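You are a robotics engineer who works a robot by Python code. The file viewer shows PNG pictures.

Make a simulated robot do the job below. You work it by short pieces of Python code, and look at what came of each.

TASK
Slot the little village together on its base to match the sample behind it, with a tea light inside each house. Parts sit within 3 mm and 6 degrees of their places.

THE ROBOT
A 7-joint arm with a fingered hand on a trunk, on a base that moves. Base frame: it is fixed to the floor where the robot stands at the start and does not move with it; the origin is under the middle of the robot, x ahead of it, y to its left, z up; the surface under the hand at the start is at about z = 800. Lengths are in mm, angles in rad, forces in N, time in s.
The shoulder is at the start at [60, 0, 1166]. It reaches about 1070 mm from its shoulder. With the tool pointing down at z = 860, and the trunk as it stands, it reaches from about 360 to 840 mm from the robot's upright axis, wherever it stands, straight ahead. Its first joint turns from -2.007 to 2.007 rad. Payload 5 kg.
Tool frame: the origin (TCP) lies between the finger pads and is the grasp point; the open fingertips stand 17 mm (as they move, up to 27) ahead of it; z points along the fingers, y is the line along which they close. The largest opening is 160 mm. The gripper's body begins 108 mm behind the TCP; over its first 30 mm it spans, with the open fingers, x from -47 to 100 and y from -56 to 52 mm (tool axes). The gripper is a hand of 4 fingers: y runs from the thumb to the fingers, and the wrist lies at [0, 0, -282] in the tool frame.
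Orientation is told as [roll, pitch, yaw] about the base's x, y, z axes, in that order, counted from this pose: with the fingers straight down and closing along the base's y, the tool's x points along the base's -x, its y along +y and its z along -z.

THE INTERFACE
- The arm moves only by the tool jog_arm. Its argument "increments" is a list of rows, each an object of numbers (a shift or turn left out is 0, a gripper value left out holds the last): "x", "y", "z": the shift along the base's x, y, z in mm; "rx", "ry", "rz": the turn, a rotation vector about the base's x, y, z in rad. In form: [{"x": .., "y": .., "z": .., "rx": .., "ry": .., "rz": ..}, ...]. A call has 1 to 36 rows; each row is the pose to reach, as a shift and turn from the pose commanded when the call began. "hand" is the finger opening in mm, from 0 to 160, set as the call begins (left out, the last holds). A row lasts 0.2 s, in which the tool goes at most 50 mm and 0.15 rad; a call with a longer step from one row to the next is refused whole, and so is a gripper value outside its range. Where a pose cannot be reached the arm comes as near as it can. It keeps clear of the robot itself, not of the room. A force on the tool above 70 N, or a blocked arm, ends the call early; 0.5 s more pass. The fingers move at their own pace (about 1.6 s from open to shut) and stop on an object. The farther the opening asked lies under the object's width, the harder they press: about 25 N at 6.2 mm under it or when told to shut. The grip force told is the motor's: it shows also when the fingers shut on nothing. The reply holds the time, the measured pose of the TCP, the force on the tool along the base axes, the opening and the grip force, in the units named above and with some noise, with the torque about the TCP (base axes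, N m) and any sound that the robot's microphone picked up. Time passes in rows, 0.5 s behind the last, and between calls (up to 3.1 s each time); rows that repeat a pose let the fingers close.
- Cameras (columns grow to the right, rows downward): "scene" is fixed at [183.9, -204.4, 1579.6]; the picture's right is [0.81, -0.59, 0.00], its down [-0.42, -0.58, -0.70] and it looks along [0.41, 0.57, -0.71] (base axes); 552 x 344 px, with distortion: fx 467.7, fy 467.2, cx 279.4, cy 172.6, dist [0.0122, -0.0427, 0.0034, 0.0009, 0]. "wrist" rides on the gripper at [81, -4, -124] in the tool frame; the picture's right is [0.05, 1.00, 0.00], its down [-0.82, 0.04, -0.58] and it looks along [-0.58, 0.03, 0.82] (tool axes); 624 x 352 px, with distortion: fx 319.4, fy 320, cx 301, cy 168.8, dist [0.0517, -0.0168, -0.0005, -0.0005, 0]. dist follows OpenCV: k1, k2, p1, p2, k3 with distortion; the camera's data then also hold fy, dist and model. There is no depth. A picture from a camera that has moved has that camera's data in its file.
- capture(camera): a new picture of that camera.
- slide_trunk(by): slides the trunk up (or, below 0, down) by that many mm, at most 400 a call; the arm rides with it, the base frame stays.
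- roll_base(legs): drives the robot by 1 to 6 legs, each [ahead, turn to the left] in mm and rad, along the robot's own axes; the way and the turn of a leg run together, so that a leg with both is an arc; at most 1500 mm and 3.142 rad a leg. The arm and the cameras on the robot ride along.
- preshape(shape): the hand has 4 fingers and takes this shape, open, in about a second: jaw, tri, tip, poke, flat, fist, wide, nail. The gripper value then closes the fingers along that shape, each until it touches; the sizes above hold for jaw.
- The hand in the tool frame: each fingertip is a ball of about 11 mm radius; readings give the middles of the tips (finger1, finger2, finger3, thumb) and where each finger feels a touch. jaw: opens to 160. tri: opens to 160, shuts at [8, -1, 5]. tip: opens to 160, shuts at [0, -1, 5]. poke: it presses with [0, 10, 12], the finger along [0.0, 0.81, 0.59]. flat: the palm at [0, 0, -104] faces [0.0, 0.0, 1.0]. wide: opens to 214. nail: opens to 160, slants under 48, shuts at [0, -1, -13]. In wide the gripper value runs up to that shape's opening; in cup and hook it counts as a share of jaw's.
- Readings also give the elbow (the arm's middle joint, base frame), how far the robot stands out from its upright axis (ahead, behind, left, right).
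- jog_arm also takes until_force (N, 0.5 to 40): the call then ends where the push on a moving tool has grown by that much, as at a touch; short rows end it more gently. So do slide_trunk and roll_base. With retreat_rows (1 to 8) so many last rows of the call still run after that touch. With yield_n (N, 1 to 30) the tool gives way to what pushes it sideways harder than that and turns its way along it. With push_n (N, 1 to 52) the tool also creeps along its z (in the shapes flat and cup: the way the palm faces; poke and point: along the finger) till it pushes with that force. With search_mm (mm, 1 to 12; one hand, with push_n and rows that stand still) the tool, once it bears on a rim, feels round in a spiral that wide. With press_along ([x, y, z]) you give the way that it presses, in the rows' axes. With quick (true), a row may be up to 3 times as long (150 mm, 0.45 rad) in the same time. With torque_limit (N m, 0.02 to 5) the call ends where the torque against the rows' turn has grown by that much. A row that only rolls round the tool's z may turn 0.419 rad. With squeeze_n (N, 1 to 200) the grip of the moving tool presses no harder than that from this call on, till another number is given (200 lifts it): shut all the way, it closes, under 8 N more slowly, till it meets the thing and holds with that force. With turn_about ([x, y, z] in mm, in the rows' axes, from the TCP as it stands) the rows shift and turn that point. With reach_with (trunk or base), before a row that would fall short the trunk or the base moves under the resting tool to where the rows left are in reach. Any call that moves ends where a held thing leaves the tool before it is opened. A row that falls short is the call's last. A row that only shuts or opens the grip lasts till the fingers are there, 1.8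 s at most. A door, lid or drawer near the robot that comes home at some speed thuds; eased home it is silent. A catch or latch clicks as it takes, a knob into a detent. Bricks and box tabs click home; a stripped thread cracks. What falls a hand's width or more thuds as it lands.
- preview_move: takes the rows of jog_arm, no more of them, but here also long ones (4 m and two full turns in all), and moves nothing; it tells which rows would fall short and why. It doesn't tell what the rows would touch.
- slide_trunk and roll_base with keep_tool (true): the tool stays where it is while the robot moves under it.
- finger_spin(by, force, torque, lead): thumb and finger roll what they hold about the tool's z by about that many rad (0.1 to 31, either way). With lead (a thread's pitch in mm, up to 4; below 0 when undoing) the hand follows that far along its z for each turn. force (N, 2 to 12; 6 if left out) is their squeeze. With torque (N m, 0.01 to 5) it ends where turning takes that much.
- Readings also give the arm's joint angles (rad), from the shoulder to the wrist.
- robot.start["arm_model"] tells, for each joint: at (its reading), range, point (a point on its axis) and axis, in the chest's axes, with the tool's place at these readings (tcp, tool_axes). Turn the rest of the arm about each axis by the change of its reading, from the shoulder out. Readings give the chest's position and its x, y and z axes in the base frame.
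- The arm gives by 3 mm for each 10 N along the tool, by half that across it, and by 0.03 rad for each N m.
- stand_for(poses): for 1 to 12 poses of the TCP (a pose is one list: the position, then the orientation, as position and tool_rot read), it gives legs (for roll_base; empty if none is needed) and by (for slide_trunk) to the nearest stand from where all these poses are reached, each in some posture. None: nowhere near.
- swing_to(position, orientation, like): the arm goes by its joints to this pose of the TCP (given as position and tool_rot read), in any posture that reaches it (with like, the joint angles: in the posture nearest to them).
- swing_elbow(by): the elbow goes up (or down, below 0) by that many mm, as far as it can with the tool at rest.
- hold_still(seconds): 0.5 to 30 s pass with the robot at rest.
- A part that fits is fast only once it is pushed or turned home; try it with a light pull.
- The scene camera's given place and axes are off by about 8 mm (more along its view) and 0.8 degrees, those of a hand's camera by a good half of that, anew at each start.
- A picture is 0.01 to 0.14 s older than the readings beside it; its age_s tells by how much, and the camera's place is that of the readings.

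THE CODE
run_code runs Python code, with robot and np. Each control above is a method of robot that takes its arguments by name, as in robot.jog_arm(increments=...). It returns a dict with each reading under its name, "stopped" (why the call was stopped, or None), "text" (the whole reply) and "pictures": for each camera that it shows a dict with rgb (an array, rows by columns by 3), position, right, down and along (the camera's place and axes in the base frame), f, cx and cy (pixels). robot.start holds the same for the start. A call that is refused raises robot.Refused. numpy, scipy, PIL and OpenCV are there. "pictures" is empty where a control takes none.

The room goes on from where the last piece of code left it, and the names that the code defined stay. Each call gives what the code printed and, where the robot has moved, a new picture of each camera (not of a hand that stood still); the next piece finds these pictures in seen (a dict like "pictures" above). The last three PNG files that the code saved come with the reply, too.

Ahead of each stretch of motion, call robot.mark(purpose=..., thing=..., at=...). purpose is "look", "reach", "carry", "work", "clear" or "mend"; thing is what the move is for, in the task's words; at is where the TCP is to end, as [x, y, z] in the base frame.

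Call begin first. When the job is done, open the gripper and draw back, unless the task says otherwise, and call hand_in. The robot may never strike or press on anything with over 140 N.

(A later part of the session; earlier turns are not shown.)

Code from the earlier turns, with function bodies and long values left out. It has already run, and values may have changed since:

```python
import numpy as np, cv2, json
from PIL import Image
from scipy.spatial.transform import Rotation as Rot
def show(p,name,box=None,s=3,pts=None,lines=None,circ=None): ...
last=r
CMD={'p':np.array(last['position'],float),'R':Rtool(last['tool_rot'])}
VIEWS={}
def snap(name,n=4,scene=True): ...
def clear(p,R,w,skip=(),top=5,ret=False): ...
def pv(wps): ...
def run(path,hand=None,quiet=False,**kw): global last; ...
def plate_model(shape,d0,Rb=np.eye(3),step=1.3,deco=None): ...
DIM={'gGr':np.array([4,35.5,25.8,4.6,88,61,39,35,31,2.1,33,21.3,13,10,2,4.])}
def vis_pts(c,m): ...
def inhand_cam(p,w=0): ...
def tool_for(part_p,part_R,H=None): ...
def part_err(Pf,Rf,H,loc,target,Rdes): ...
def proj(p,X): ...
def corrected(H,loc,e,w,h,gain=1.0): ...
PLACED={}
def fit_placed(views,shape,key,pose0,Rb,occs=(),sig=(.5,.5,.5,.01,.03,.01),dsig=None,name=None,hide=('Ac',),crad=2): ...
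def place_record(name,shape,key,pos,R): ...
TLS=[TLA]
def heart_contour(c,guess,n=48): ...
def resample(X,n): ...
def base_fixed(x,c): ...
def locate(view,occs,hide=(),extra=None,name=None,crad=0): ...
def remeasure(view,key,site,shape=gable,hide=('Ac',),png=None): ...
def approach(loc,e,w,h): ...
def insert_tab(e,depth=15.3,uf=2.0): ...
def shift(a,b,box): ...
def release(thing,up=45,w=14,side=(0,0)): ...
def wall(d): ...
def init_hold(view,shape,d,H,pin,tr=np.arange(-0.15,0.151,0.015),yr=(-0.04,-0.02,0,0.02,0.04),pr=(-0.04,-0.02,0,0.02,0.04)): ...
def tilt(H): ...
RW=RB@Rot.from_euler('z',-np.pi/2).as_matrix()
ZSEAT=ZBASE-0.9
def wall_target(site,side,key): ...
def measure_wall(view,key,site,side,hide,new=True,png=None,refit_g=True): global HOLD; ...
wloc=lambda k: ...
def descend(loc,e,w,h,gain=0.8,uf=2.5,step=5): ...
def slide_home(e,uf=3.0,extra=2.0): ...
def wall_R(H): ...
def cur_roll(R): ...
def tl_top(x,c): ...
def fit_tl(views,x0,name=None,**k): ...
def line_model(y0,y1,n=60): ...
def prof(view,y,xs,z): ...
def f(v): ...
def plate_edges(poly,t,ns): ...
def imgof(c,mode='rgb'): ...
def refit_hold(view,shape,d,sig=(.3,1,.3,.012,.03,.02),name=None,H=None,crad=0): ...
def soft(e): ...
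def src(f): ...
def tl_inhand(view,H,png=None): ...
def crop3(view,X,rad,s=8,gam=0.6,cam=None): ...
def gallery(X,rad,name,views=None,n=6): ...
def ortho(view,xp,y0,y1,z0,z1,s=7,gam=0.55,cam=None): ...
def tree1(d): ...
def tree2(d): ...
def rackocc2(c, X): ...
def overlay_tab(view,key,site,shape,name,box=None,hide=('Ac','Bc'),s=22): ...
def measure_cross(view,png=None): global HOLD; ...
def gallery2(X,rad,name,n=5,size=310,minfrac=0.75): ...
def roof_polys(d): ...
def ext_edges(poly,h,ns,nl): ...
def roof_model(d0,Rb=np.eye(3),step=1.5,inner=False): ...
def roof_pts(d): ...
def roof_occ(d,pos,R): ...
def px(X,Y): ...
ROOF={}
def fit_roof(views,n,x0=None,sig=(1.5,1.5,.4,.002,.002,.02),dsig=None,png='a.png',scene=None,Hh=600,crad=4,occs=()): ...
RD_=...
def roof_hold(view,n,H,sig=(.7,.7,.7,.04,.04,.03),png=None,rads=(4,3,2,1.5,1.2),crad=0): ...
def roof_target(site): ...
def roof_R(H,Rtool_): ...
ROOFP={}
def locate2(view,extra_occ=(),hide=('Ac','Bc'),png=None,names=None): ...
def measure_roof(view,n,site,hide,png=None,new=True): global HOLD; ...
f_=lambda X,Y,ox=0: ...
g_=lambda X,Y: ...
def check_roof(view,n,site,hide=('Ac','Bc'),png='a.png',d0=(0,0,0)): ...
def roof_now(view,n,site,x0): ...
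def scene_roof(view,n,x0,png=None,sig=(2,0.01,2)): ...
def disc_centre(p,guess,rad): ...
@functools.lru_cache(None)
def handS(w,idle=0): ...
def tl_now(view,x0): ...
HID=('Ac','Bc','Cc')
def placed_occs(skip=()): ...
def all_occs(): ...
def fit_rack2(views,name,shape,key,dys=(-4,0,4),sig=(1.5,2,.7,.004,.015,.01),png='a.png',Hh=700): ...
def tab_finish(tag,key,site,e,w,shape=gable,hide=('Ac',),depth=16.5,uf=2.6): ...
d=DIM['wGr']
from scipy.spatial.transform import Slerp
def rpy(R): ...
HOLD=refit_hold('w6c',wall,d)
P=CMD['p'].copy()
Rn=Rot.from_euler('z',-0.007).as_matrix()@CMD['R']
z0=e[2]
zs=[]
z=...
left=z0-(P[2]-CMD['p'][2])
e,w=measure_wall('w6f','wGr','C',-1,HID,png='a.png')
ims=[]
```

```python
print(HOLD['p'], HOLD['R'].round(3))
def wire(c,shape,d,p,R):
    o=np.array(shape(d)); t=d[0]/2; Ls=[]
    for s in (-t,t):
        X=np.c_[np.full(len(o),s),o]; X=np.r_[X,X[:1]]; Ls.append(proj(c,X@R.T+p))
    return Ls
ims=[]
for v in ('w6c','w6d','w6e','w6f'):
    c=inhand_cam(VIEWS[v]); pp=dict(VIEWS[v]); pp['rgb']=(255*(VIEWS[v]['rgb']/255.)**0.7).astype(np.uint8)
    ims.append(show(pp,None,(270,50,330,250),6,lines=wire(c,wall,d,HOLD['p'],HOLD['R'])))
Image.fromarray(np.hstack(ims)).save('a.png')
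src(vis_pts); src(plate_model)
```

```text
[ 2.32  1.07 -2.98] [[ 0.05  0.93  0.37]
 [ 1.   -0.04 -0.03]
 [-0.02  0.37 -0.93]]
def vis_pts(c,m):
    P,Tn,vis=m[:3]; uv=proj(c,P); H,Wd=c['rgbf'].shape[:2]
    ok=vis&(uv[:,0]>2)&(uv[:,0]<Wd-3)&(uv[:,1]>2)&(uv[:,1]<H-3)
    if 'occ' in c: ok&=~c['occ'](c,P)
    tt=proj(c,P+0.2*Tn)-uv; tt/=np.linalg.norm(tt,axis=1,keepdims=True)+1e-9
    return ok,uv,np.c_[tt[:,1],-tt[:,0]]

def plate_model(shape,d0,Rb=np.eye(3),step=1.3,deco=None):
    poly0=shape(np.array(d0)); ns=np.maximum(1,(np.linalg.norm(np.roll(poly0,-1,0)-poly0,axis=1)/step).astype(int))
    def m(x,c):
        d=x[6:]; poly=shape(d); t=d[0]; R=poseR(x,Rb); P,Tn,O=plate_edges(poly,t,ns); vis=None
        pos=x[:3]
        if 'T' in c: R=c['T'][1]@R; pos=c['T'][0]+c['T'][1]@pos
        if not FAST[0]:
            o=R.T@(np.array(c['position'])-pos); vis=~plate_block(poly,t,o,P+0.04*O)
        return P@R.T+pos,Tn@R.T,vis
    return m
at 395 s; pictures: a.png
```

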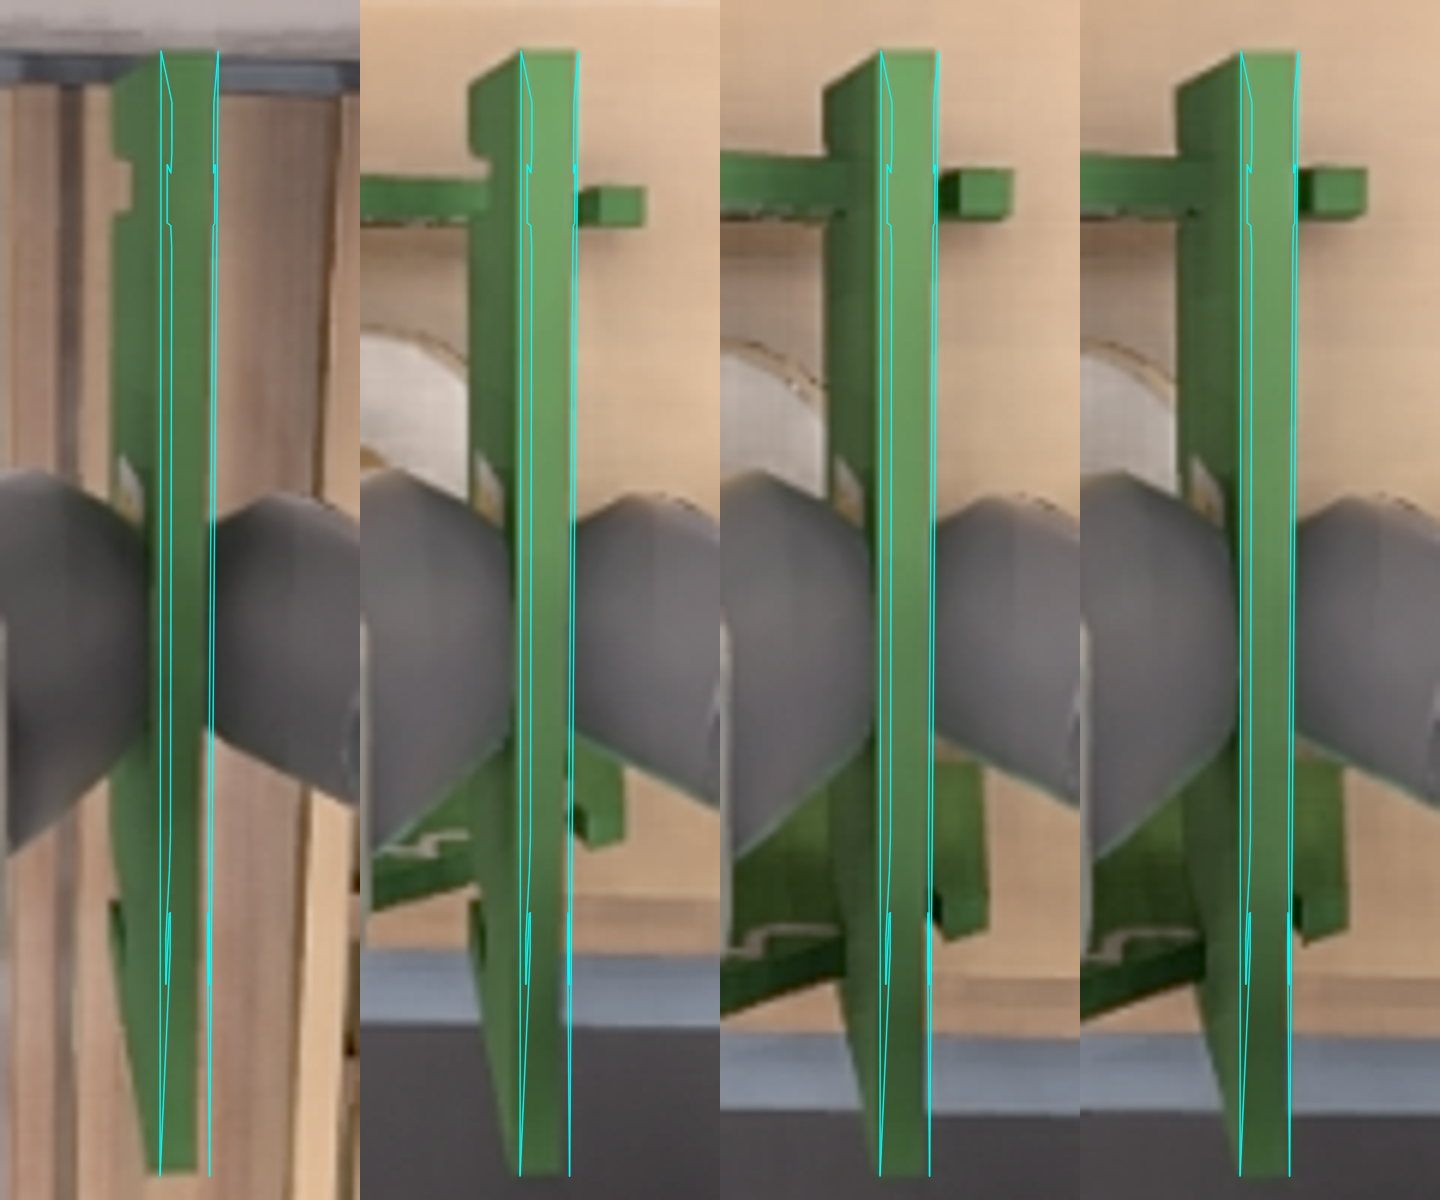

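```python
H0=HOLD; pin=np.array([0,0,-7.5]); q=H0['p']+H0['R']@pin
Hs={}
for v in ('w6c','w6d','w6f'):
    R1=H0['R']@Rot.from_euler('y',0.13).as_matrix(); R2=H0['R']@Rot.from_euler('y',-0.13).as_matrix()
    c=inhand_cam(VIEWS[v])
    Rb_=min((R1,R2),key=lambda R_:proj(c,(H0['p']+R_@[0,0,-50])[None])[0,0])
    Hn={'p':H0['p']+[0,-0.5,0],'R':Rb_}
    Hn=refit_hold(v,wall,d,sig=(.5,1,.5,.03,.04,.03),H=Hn,crad=3); Hn=refit_hold(v,wall,d,sig=(.5,1,.5,.03,.04,.03),H=Hn,name='b.png' if v=='w6c' else None)
    Hs[v]=Hn; print(v,Hn['p'],Rot.from_matrix(Hn['R']@H0['R'].T).as_rotvec().round(4))
ims=[]
for v in ('w6c','w6d','w6f'):
    c=inhand_cam(VIEWS[v]); pp=dict(VIEWS[v]); pp['rgb']=(255*(VIEWS[v]['rgb']/255.)**0.7).astype(np.uint8)
    ims.append(show(pp,None,(270,50,330,250),6,lines=wire(c,wall,d,Hs[v]['p'],Hs[v]['R'])))
Image.fromarray(np.hstack(ims)).save('a.png')
```

```text
hold: dp [ 0.2  -0.1  -0.59] drot [ 24.  -17.5  -7.2] 307 0.14
hold: dp [ 0.03 -0.   -0.11] drot [ 1.9 -0.1  0.1] 306 0.13
w6c [ 2.55  0.46 -3.68] [0.1  0.02 0.05]
hold: dp [ 0.17  0.07 -0.63] drot [ 26.7 -10.8  -4.3] 327 0.12
hold: dp [ 0.03 -0.   -0.09] drot [ 1.4 -0.1  0.1] 327 0.12
w6d [ 2.52  0.64 -3.7 ] [0.11 0.02 0.05]
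hold: dp [ 0.07  0.5  -0.58] drot [21.9 16.7  3.4] 319 0.14
hold: dp [ 0.03 -0.   -0.13] drot [ 2.6 -0.1  0.2] 319 0.12
w6f [ 2.42  1.07 -3.69] [0.14 0.02 0.05]
at 395 s; pictures: b.png, a.png
```

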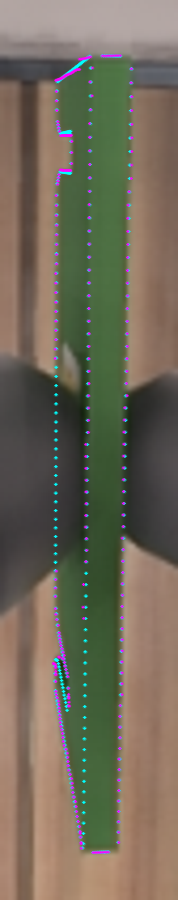

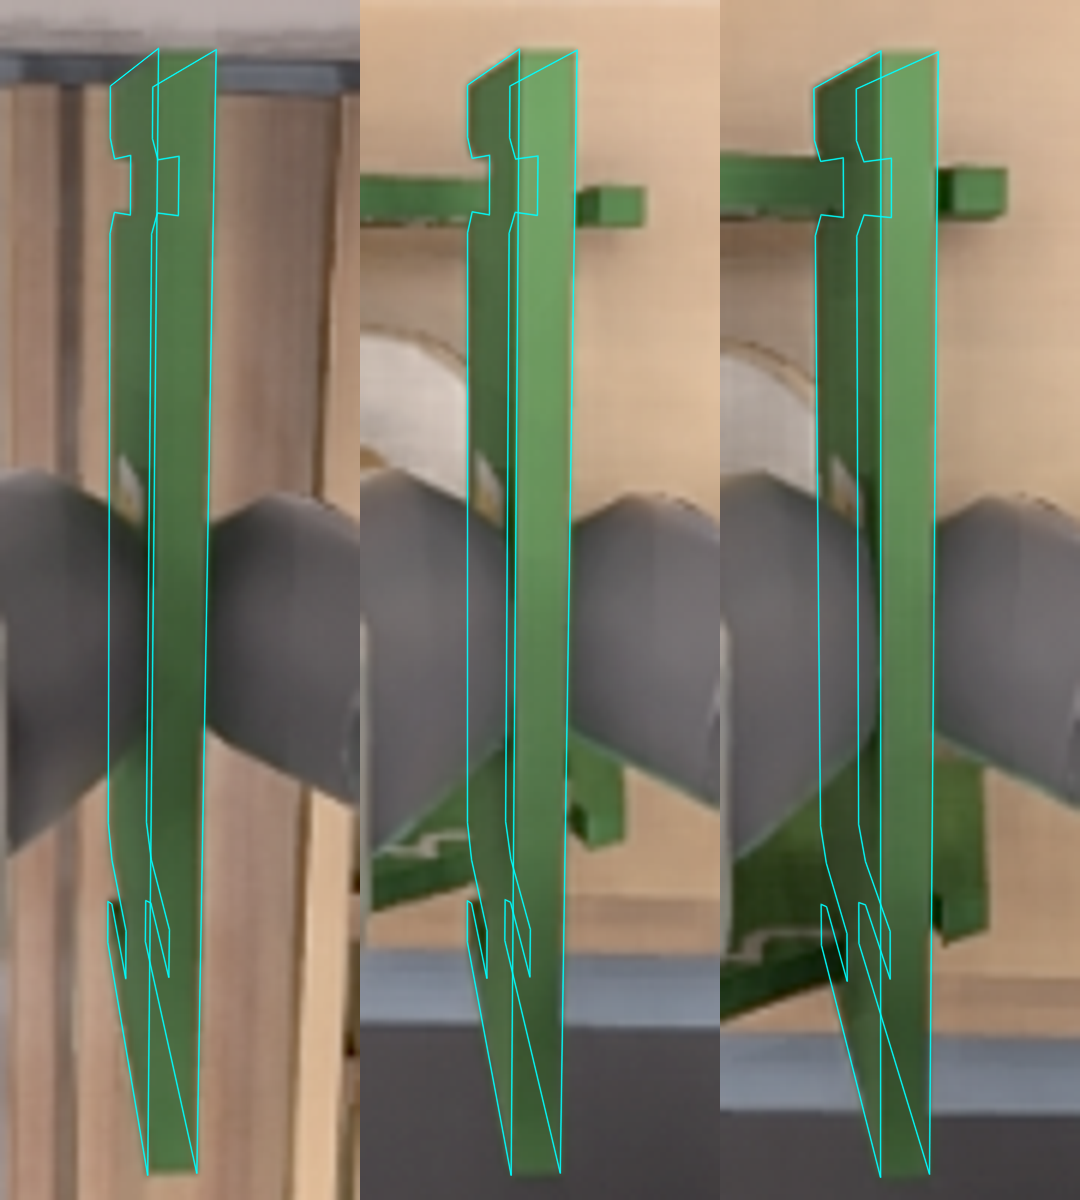

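```python
HOLD=Hs['w6f']
e,w=measure_wall('w6f','wGr','C',-1,HID,new=False)
print(wloc('wGr'))
for nm,H in Hs.items():
    Pq,Rq=tool_for(np.array([489.9,241.6,ZSEAT+50.1]),wall_R(H)) if False else (None,None)
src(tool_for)
for fr in (1,0.8):
  for h in (42,30,20,10,5,0):
    Pn,Rn=corrected(HOLD,wloc('wGr'),e,w*[fr,1,1],h,1.0)
    print(fr,h,Pn.round(1),clear(Pn+[0,0.8,0],Rn,0,top=3),clear(Pn+[0,0.8,0],Rn,8,top=3))
```

```text
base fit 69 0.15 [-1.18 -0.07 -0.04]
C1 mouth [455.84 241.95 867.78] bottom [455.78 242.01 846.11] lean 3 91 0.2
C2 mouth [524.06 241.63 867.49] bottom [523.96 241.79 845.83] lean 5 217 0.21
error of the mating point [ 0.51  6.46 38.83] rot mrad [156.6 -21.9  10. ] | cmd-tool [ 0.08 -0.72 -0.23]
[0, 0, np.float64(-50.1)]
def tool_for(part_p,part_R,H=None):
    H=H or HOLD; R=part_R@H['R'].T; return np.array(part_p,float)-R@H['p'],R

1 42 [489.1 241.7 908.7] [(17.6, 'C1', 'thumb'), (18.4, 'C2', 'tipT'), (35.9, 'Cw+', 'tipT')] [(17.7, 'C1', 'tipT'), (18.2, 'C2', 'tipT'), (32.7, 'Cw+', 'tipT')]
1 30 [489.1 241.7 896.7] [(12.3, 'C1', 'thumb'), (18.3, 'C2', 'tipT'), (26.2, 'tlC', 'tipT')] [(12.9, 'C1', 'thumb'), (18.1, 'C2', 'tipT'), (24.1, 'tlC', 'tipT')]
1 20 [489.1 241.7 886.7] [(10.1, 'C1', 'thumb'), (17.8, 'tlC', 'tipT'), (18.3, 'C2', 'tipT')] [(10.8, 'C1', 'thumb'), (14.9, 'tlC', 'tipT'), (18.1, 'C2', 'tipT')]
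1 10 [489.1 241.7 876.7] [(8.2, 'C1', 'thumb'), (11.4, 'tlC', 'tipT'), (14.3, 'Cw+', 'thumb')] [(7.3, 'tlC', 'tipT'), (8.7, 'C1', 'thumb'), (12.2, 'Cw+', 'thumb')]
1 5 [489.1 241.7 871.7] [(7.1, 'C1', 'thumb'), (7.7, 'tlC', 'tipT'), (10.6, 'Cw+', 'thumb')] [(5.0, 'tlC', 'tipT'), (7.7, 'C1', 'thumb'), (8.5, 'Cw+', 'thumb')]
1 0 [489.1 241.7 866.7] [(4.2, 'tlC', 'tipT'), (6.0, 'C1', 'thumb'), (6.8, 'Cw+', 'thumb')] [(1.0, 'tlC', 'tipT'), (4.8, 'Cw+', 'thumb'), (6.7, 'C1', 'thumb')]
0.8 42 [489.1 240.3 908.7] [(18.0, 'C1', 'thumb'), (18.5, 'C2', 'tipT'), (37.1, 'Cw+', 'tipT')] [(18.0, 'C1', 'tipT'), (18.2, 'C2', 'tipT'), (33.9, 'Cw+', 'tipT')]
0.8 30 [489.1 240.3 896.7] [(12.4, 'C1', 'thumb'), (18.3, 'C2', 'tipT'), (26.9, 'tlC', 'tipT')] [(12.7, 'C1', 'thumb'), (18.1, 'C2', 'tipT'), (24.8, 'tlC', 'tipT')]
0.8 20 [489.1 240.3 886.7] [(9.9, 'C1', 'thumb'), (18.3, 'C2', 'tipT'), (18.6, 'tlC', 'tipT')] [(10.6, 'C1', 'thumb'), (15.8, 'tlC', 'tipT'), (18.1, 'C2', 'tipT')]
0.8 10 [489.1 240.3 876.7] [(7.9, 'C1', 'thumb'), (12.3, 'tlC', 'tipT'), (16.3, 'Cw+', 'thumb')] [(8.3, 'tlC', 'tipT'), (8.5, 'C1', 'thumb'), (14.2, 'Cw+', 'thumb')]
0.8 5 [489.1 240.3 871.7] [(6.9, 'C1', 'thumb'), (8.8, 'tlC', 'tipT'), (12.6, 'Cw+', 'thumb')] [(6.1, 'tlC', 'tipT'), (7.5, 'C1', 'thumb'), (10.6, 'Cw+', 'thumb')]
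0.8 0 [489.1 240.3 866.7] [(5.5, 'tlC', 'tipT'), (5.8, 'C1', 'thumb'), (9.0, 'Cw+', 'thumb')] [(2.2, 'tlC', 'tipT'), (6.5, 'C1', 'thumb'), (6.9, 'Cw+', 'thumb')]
at 395 s; pictures: none, as the robot has not moved
```

```python
Pn,Rn=corrected(HOLD,wloc('wGr'),e,w*[0.93,0.9,0.6],42.5,1.0); Pn=np.array([Pn[0]+0.2,Pn[1]+0.2,Pn[2]])
robot.mark(purpose='mend',thing='green side wall',at=Pn.tolist())
P=CMD['p'].copy(); sl=Slerp([0,1],Rot.from_matrix([CMD['R'],Rn]))
fs=[(0.5,0.05),(0.85,0.25),(1,0.5),(1,0.75),(1,0.92),(1,1)]
path=[(P+(Pn-P)*[b,b,a],sl(b).as_matrix()) for a,b in fs]
pv(path)
r=run(path,until_force=4)
e,w=measure_wall('w6g','wGr','C',-1,HID,png='b.png')
def ov(v,H,box=(270,50,330,250)):
    c=inhand_cam(VIEWS[v]); pp=dict(VIEWS[v]); pp['rgb']=(255*(VIEWS[v]['rgb']/255.)**0.7).astype(np.uint8)
    return np.hstack([show(pp,None,box,5),show(pp,None,box,5,lines=wire(c,wall,d,H['p'],H['R']))])
Image.fromarray(ov('w6g',HOLD)).save('a.png')
```

```text
every row is in reach
fingertips at the last pose, as now bent (base frame): [[512.0, 137.0, 930.0], [490.0, 232.0, 904.0], [458.0, 147.0, 904.0], [490.0, 253.0, 904.0]]
t 396.2 pos [488.9, 241.9, 908.3] F [0.1, 0.0, -0.3] T [-0.01, -0.01, -0.01] w 0.6 g 15.1 | err [-0.3  0.5 -0.9] [ 6.  2. -6.] q [ 0.29  1.09  0.58  2.43  1.05 -1.05  1.11]
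   > touch: [-, [0.3, 2.4, 5.1], -, [-0.8, -2.3, 4.1]]
hold: dp [-0.   -0.01 -0.08] drot [1.1 4.7 2. ] 327 0.13
base fit 53 0.17 [-1.42 -0.12 -0.66]
C1 mouth [456.56 241.03 867.54] bottom [456.18 241.26 845.88] lean 18 62 0.15
C2 mouth [524.63 241.64 867.48] bottom [524.31 241.78 845.82] lean 15 225 0.29
error of the mating point [ 0.5   0.7  41.99] rot mrad [18.1 -3.3 -7.8] | cmd-tool [-0.68 -0.44  0.33]
at 396 s; pictures: scene, wrist, b.png, a.png
```

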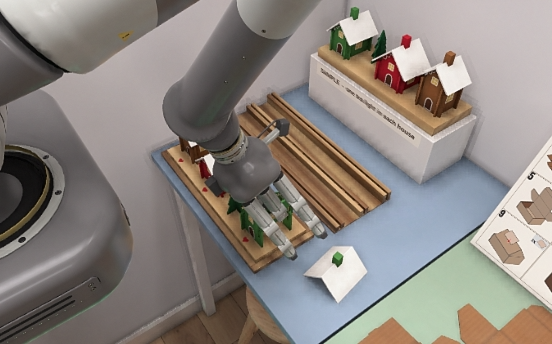

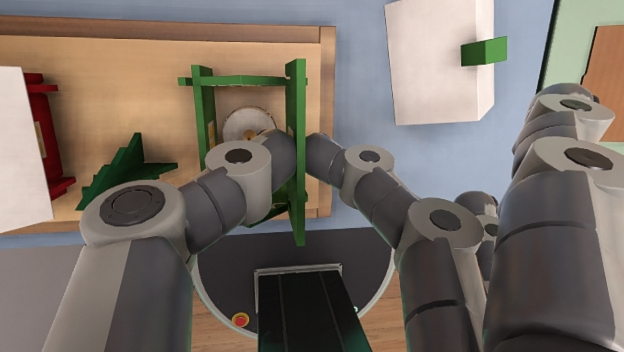

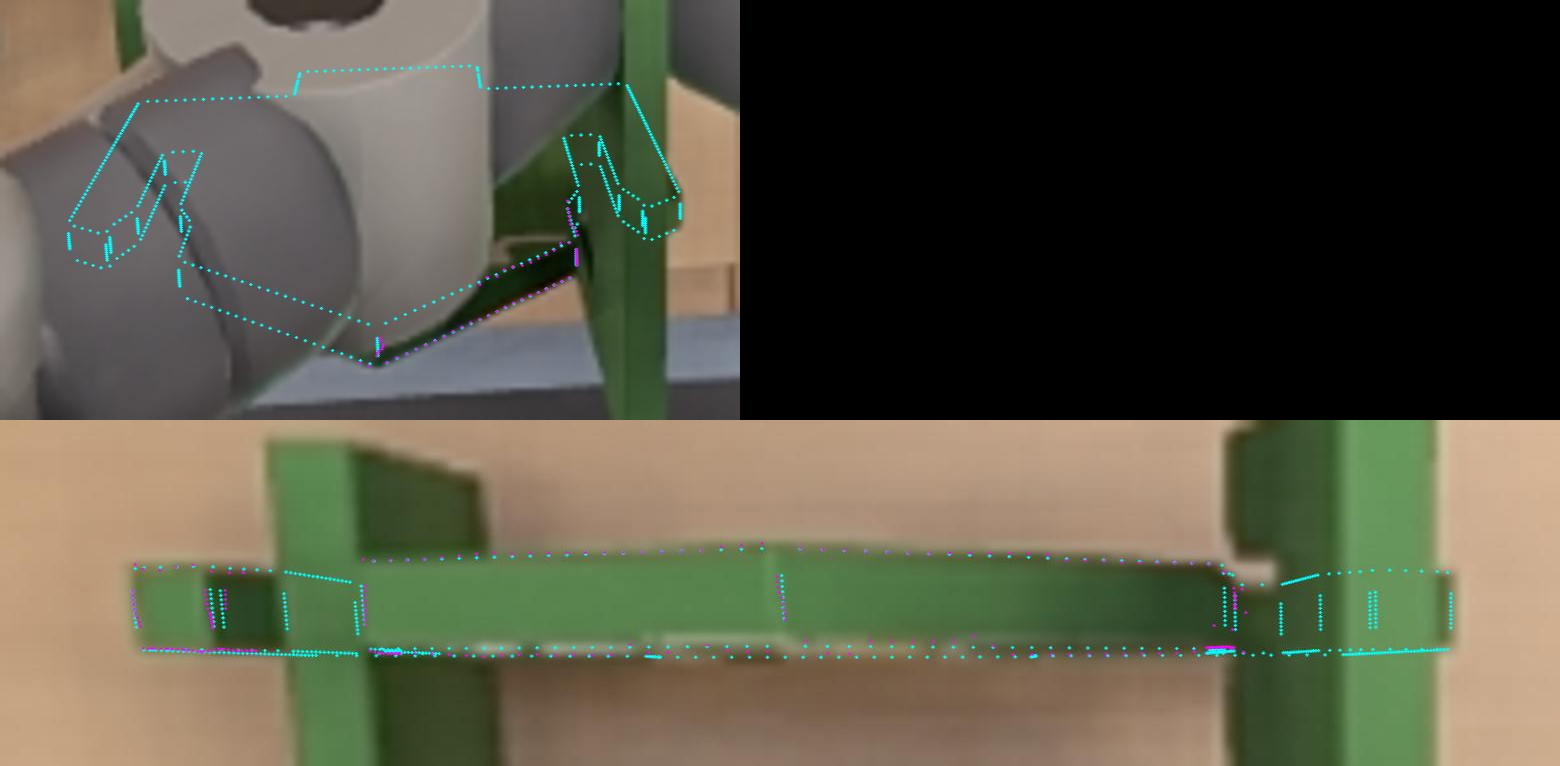

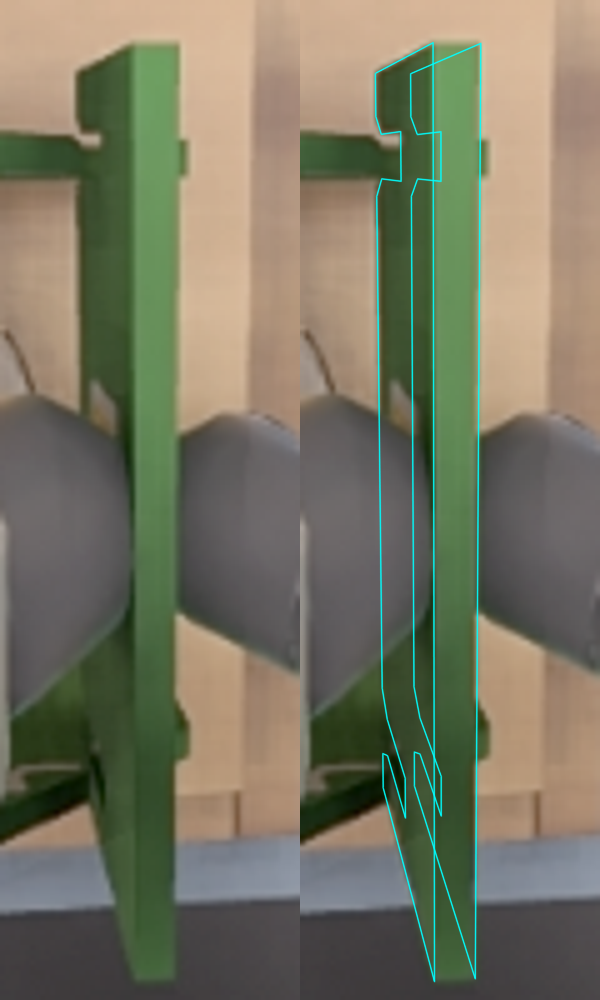

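```python
robot.mark(purpose='carry',thing='green side wall',at=(CMD['p']-[0,0,e[2]]).tolist())
r=descend(wloc('wGr'),e,w*[0.8,0,.3],27,gain=.75,uf=3,step=4)
e,w=measure_wall('w6i','wGr','C',-1,HID,png='b.png')
Image.fromarray(ov('w6i',HOLD)).save('a.png')
```

```text
t 397.4 pos [487.5, 241.5, 891.8] F [0.0, 0.6, 1.3] T [-0.01, -0.03, 0.03] w 0.6 g 14.6 | err [-1.3 -0.1 -2.4] [ 5.  5. -8.] q [ 0.26  1.13  0.55  2.4   1.05 -1.08  1.13]
   > touch: [-, [0.4, 2.3, 5.0], -, [0.2, -1.9, 4.9]]
hold: dp [-0.01  0.   -0.03] drot [1.6 0.1 0.6] 308 0.15
base fit 51 0.11 [-1.4   0.17 -0.67]
C1 mouth [455.77 240.96 867.86] bottom [455.81 241.13 846.2 ] lean -2 109 0.21
C2 mouth [523.93 241.62 867.92] bottom [523.95 241.77 846.25] lean -1 185 0.16
error of the mating point [ 0.22  0.29 26.23] rot mrad [ 2.8 -2.9 -8.3] | cmd-tool [-0.25 -0.53  1.12]
at 397 s; pictures: scene, wrist, b.png, a.png
```

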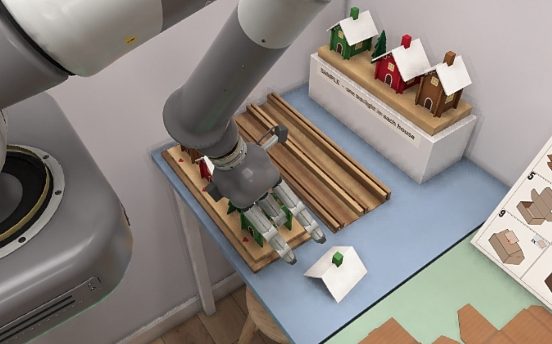

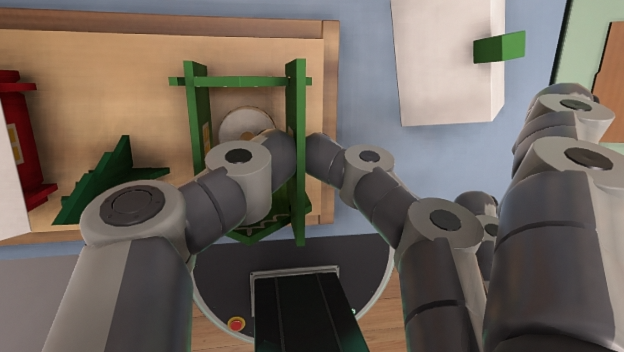

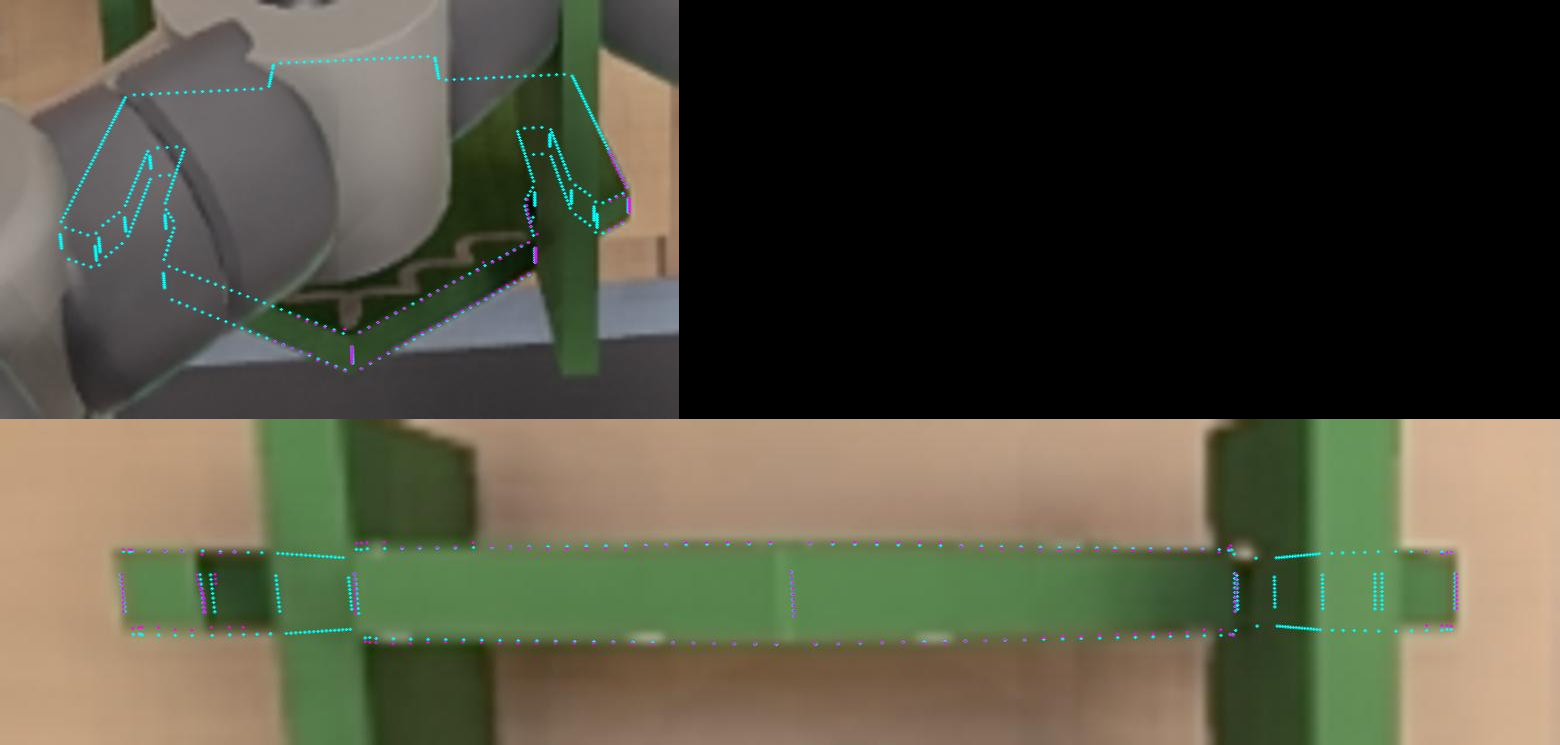

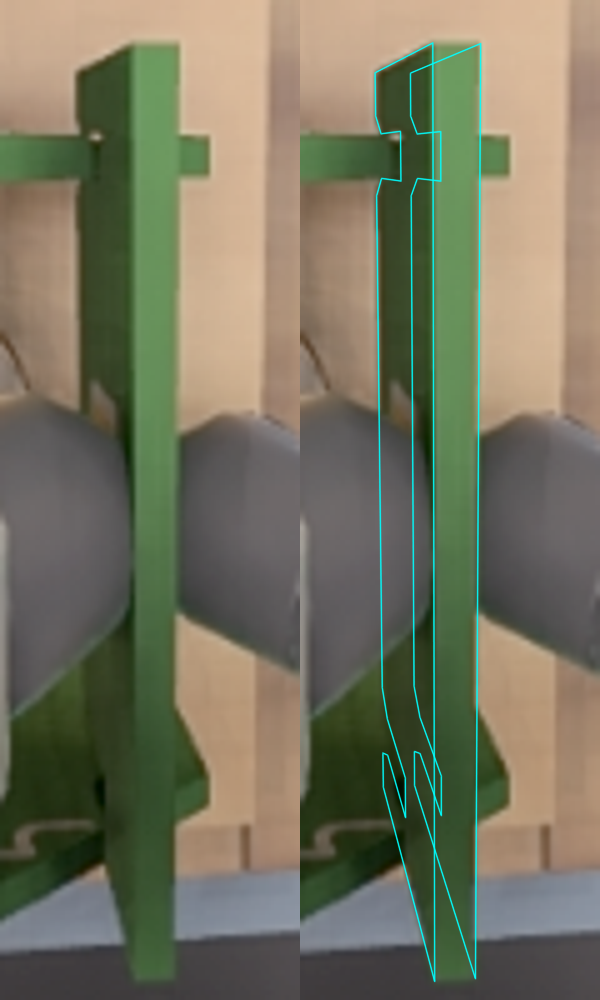

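```python
left=slide_home(e,extra=1.5)
e,w=measure_wall('w6j','wGr','C',-1,HID,png='b.png')
Image.fromarray(ov('w6j',HOLD)).save('a.png')
```

```text
t 400.3 pos [487.6, 242.5, 867.5] F [0.1, -0.9, 0.8] T [-0.02, 0.0, 0.01] w 0.5 g 15.1 | err [-1.1  1.1  0. ] [ 5.  5. -8.] q [ 0.25  1.21  0.52  2.35  1.01 -1.1   1.15]
   > touch: [-, [0.1, 2.1, 4.6], -, [0.1, -2.2, 4.9]]
   > stopped in row 12: the force on the tool changed by as much as was asked; the commanded pose now lies on the row's line, as far along as the tool got
left above seat -0.52
hold: dp [ 0.14 -0.32 -0.06] drot [-2.9 -7.9 -1. ] 283 0.16
base fit 13 0.15 [ 0.   -0.08  0.02]
C1 mouth [455.5  242.24 867.81] bottom [455.3  242.31 846.14] lean 9 107 0.51
C2 mouth [523.6  241.67 867.44] bottom [523.65 241.8  845.77] lean -2 74 0.15
error of the mating point [-1.75 -0.44  0.55] rot mrad [-6.   2.2  9.6] | cmd-tool [ 1.84 -0.7   0.11]
at 400 s; pictures: scene, wrist, b.png, a.png
```

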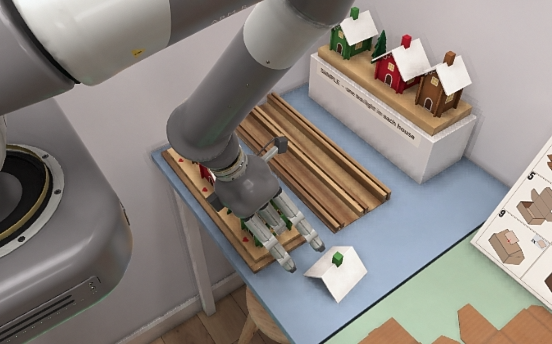

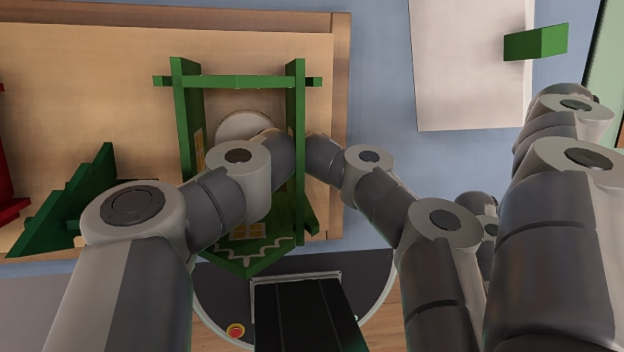

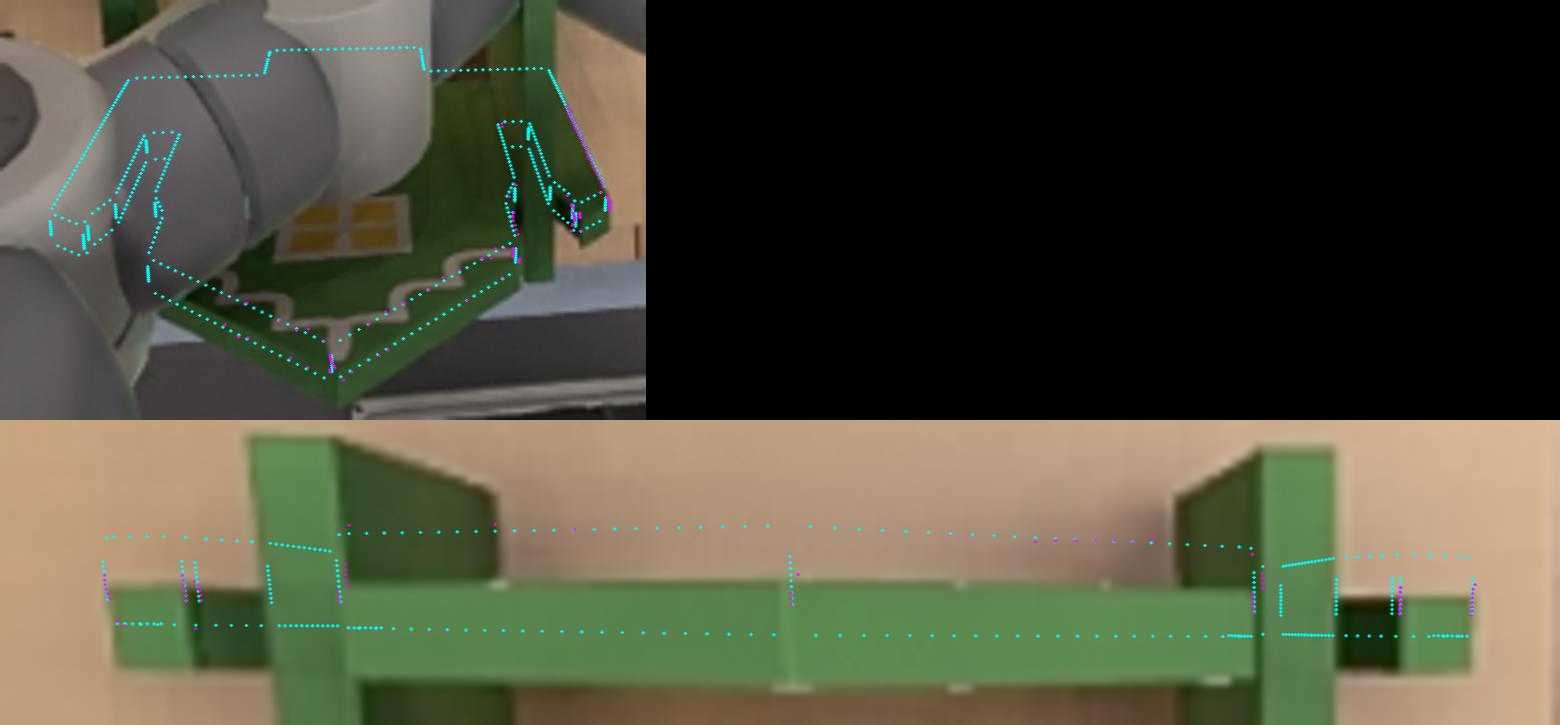

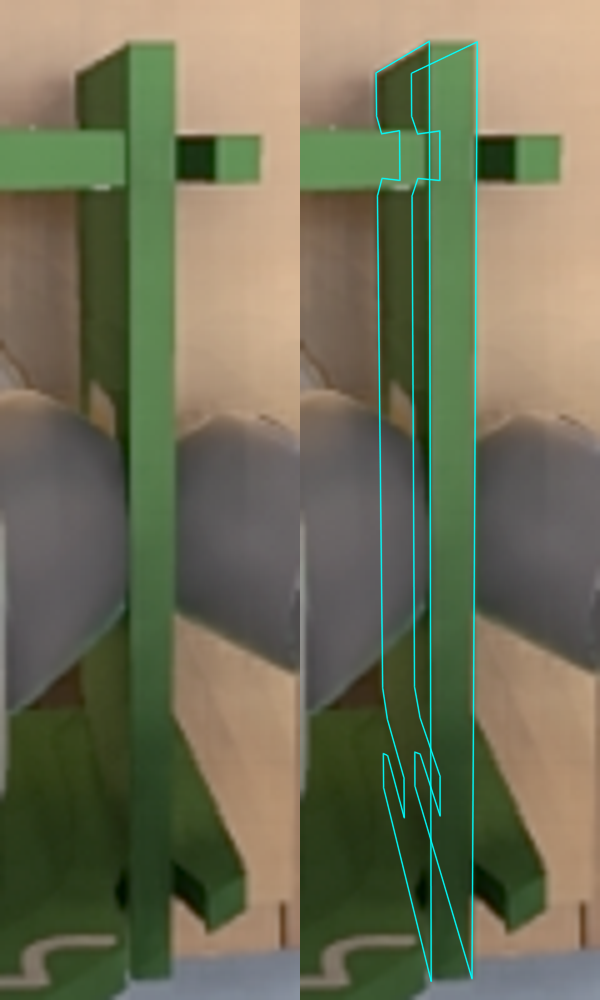

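```python
place_record('Cw-',wall,'wGr',[489.7,241.6,ZSEAT+50.6],RW)
P=CMD['p'].copy(); R=CMD['R']
for h in (0,5,15,30,50): print(h,clear(P+[0.3,0.2,h],R,7,top=3,skip=('Cw-',)))
r=release('green side wall',58,7)
snap('w6k',6,True)
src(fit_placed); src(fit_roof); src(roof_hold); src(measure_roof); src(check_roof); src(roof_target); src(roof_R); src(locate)
```

```text
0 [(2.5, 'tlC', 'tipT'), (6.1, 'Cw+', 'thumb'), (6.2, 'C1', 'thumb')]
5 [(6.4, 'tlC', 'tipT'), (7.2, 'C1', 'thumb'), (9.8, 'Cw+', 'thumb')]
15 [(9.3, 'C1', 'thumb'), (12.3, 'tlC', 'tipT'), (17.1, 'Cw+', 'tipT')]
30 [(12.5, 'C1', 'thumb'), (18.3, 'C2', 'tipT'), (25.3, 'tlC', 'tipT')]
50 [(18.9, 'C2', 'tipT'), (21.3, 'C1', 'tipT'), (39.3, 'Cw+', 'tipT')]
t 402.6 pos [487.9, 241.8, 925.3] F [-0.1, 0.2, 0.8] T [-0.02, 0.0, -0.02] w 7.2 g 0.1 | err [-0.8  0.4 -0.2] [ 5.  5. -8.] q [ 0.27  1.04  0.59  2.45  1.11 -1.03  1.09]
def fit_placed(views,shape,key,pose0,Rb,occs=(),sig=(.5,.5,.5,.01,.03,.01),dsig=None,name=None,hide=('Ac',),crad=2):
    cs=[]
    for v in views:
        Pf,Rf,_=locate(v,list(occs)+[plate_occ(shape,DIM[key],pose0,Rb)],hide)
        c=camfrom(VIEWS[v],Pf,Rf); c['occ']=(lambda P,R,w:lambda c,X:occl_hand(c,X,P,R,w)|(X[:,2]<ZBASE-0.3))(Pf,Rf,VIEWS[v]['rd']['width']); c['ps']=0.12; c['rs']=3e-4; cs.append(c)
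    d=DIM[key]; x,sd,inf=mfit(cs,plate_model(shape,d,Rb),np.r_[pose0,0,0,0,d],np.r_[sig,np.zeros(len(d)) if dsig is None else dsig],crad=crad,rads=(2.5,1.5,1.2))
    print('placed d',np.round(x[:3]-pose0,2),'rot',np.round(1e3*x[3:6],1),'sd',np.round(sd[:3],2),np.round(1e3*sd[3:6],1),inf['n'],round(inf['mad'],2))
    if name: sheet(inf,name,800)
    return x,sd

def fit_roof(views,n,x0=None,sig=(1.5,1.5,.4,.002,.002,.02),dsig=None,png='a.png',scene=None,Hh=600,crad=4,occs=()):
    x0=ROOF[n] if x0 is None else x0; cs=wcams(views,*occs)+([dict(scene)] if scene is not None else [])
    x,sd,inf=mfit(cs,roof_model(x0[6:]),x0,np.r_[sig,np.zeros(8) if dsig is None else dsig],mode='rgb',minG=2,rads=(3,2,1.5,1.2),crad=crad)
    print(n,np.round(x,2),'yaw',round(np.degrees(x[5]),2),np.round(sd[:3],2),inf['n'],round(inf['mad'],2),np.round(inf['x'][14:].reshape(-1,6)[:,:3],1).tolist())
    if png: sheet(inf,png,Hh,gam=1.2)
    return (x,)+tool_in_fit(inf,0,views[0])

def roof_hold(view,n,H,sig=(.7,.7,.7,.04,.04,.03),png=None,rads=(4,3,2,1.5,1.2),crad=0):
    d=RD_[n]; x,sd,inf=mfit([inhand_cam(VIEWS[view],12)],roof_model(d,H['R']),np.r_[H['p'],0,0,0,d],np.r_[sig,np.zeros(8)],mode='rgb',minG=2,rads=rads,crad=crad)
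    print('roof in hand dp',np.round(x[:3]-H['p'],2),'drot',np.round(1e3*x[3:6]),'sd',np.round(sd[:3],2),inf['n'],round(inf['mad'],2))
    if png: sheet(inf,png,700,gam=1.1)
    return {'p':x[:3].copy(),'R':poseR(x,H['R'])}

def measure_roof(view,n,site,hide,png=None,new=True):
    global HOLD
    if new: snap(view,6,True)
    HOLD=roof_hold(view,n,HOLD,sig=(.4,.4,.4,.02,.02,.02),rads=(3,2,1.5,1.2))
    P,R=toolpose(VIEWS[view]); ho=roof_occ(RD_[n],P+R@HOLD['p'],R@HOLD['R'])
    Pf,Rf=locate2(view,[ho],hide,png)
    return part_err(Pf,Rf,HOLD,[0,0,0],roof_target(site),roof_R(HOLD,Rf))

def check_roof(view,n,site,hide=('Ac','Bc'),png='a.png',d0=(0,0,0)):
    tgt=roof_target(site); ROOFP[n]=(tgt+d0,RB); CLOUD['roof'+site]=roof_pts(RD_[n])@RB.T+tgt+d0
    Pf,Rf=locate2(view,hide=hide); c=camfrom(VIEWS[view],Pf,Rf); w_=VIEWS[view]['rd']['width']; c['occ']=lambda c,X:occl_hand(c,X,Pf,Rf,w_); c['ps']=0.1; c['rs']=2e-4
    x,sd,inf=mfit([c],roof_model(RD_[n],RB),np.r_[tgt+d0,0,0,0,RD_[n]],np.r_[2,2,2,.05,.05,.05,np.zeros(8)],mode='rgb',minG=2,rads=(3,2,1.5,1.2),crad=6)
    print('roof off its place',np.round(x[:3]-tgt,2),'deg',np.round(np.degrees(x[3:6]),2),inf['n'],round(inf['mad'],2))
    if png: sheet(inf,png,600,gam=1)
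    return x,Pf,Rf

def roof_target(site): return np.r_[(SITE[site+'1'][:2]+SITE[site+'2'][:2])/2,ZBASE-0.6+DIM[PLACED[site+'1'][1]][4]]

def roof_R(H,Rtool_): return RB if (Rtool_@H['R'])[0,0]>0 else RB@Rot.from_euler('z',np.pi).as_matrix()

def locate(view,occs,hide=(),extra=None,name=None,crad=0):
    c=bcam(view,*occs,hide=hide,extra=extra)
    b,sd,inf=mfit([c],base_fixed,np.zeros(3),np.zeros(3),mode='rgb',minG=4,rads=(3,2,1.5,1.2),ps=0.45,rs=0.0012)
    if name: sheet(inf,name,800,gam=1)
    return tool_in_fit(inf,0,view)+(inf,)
at 403 s; pictures: scene, wrist
```

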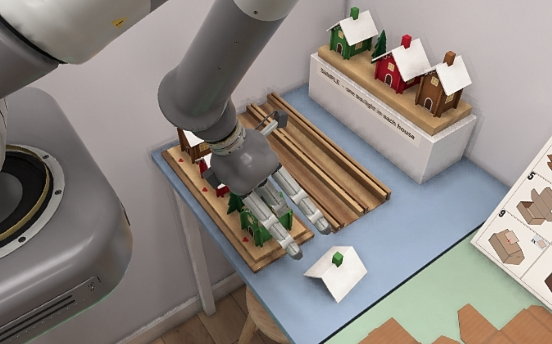

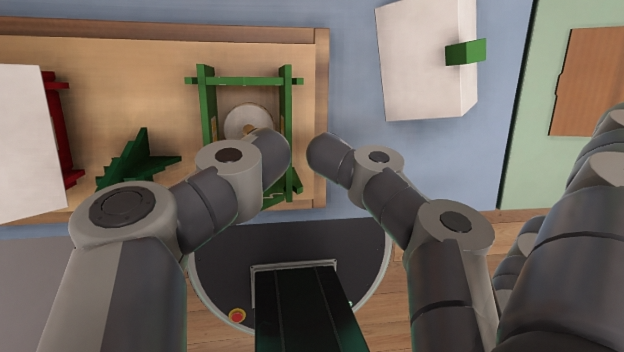

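```python
x,sd=fit_placed(['w6k'],wall,'wGr',np.array([489.7,241.6,ZSEAT+50.1]),RW,occs=TLS+placed_occs(('Cw-',)),sig=(1,1,2,.02,.03,.02),name='b.png',hide=HID)
x,sd=fit_placed(['w6k'],wall,'wGr',np.array([489.6,291.5,ZSEAT+50.1]),RW,occs=TLS+placed_occs(('Cw+',)),sig=(1,1,2,.02,.03,.02),hide=HID)
print(ROOF['Gr'],RD_['Gr'],ROOF['Br'] if 'Br' in ROOF else ROOF.keys())
xr,Pf,Rf=fit_roof(['w6k','w6g','w6d'],'Gr')
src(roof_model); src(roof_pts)
print({k:(np.round(v[0],1),) for k,v in ROOFP.items()})
```

```text
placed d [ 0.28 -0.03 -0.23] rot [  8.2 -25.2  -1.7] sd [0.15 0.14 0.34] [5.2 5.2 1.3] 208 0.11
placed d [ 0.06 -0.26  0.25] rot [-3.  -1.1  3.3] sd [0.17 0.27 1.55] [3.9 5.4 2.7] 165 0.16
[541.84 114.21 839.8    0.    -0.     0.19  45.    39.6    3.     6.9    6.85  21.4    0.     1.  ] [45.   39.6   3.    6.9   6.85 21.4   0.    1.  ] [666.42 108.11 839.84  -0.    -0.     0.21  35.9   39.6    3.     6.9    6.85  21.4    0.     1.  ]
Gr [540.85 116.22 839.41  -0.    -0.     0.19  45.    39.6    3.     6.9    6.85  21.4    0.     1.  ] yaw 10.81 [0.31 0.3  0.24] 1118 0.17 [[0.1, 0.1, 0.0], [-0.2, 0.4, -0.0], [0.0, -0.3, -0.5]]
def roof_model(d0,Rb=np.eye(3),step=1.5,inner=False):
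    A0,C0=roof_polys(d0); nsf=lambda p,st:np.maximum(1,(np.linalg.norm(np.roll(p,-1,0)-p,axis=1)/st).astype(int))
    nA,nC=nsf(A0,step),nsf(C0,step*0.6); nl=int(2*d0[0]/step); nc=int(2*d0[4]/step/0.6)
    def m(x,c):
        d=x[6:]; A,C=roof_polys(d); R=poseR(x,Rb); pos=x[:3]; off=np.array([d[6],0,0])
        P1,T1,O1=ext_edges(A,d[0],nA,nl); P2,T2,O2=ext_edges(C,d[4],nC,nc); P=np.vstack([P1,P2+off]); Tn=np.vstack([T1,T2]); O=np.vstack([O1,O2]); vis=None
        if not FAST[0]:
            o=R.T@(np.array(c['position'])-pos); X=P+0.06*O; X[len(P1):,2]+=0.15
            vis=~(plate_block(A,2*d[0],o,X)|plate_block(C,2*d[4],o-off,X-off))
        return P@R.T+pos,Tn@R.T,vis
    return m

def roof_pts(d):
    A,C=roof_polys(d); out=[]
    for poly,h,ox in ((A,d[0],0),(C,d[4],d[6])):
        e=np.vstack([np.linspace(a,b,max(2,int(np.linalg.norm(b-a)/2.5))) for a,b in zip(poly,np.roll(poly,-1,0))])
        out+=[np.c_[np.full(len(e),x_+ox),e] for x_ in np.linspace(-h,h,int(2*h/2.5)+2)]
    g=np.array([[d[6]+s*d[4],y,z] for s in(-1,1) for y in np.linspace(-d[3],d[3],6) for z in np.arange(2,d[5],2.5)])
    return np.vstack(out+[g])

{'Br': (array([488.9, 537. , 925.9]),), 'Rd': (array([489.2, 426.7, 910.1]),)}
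at 403 s; pictures: b.png, a.png
```

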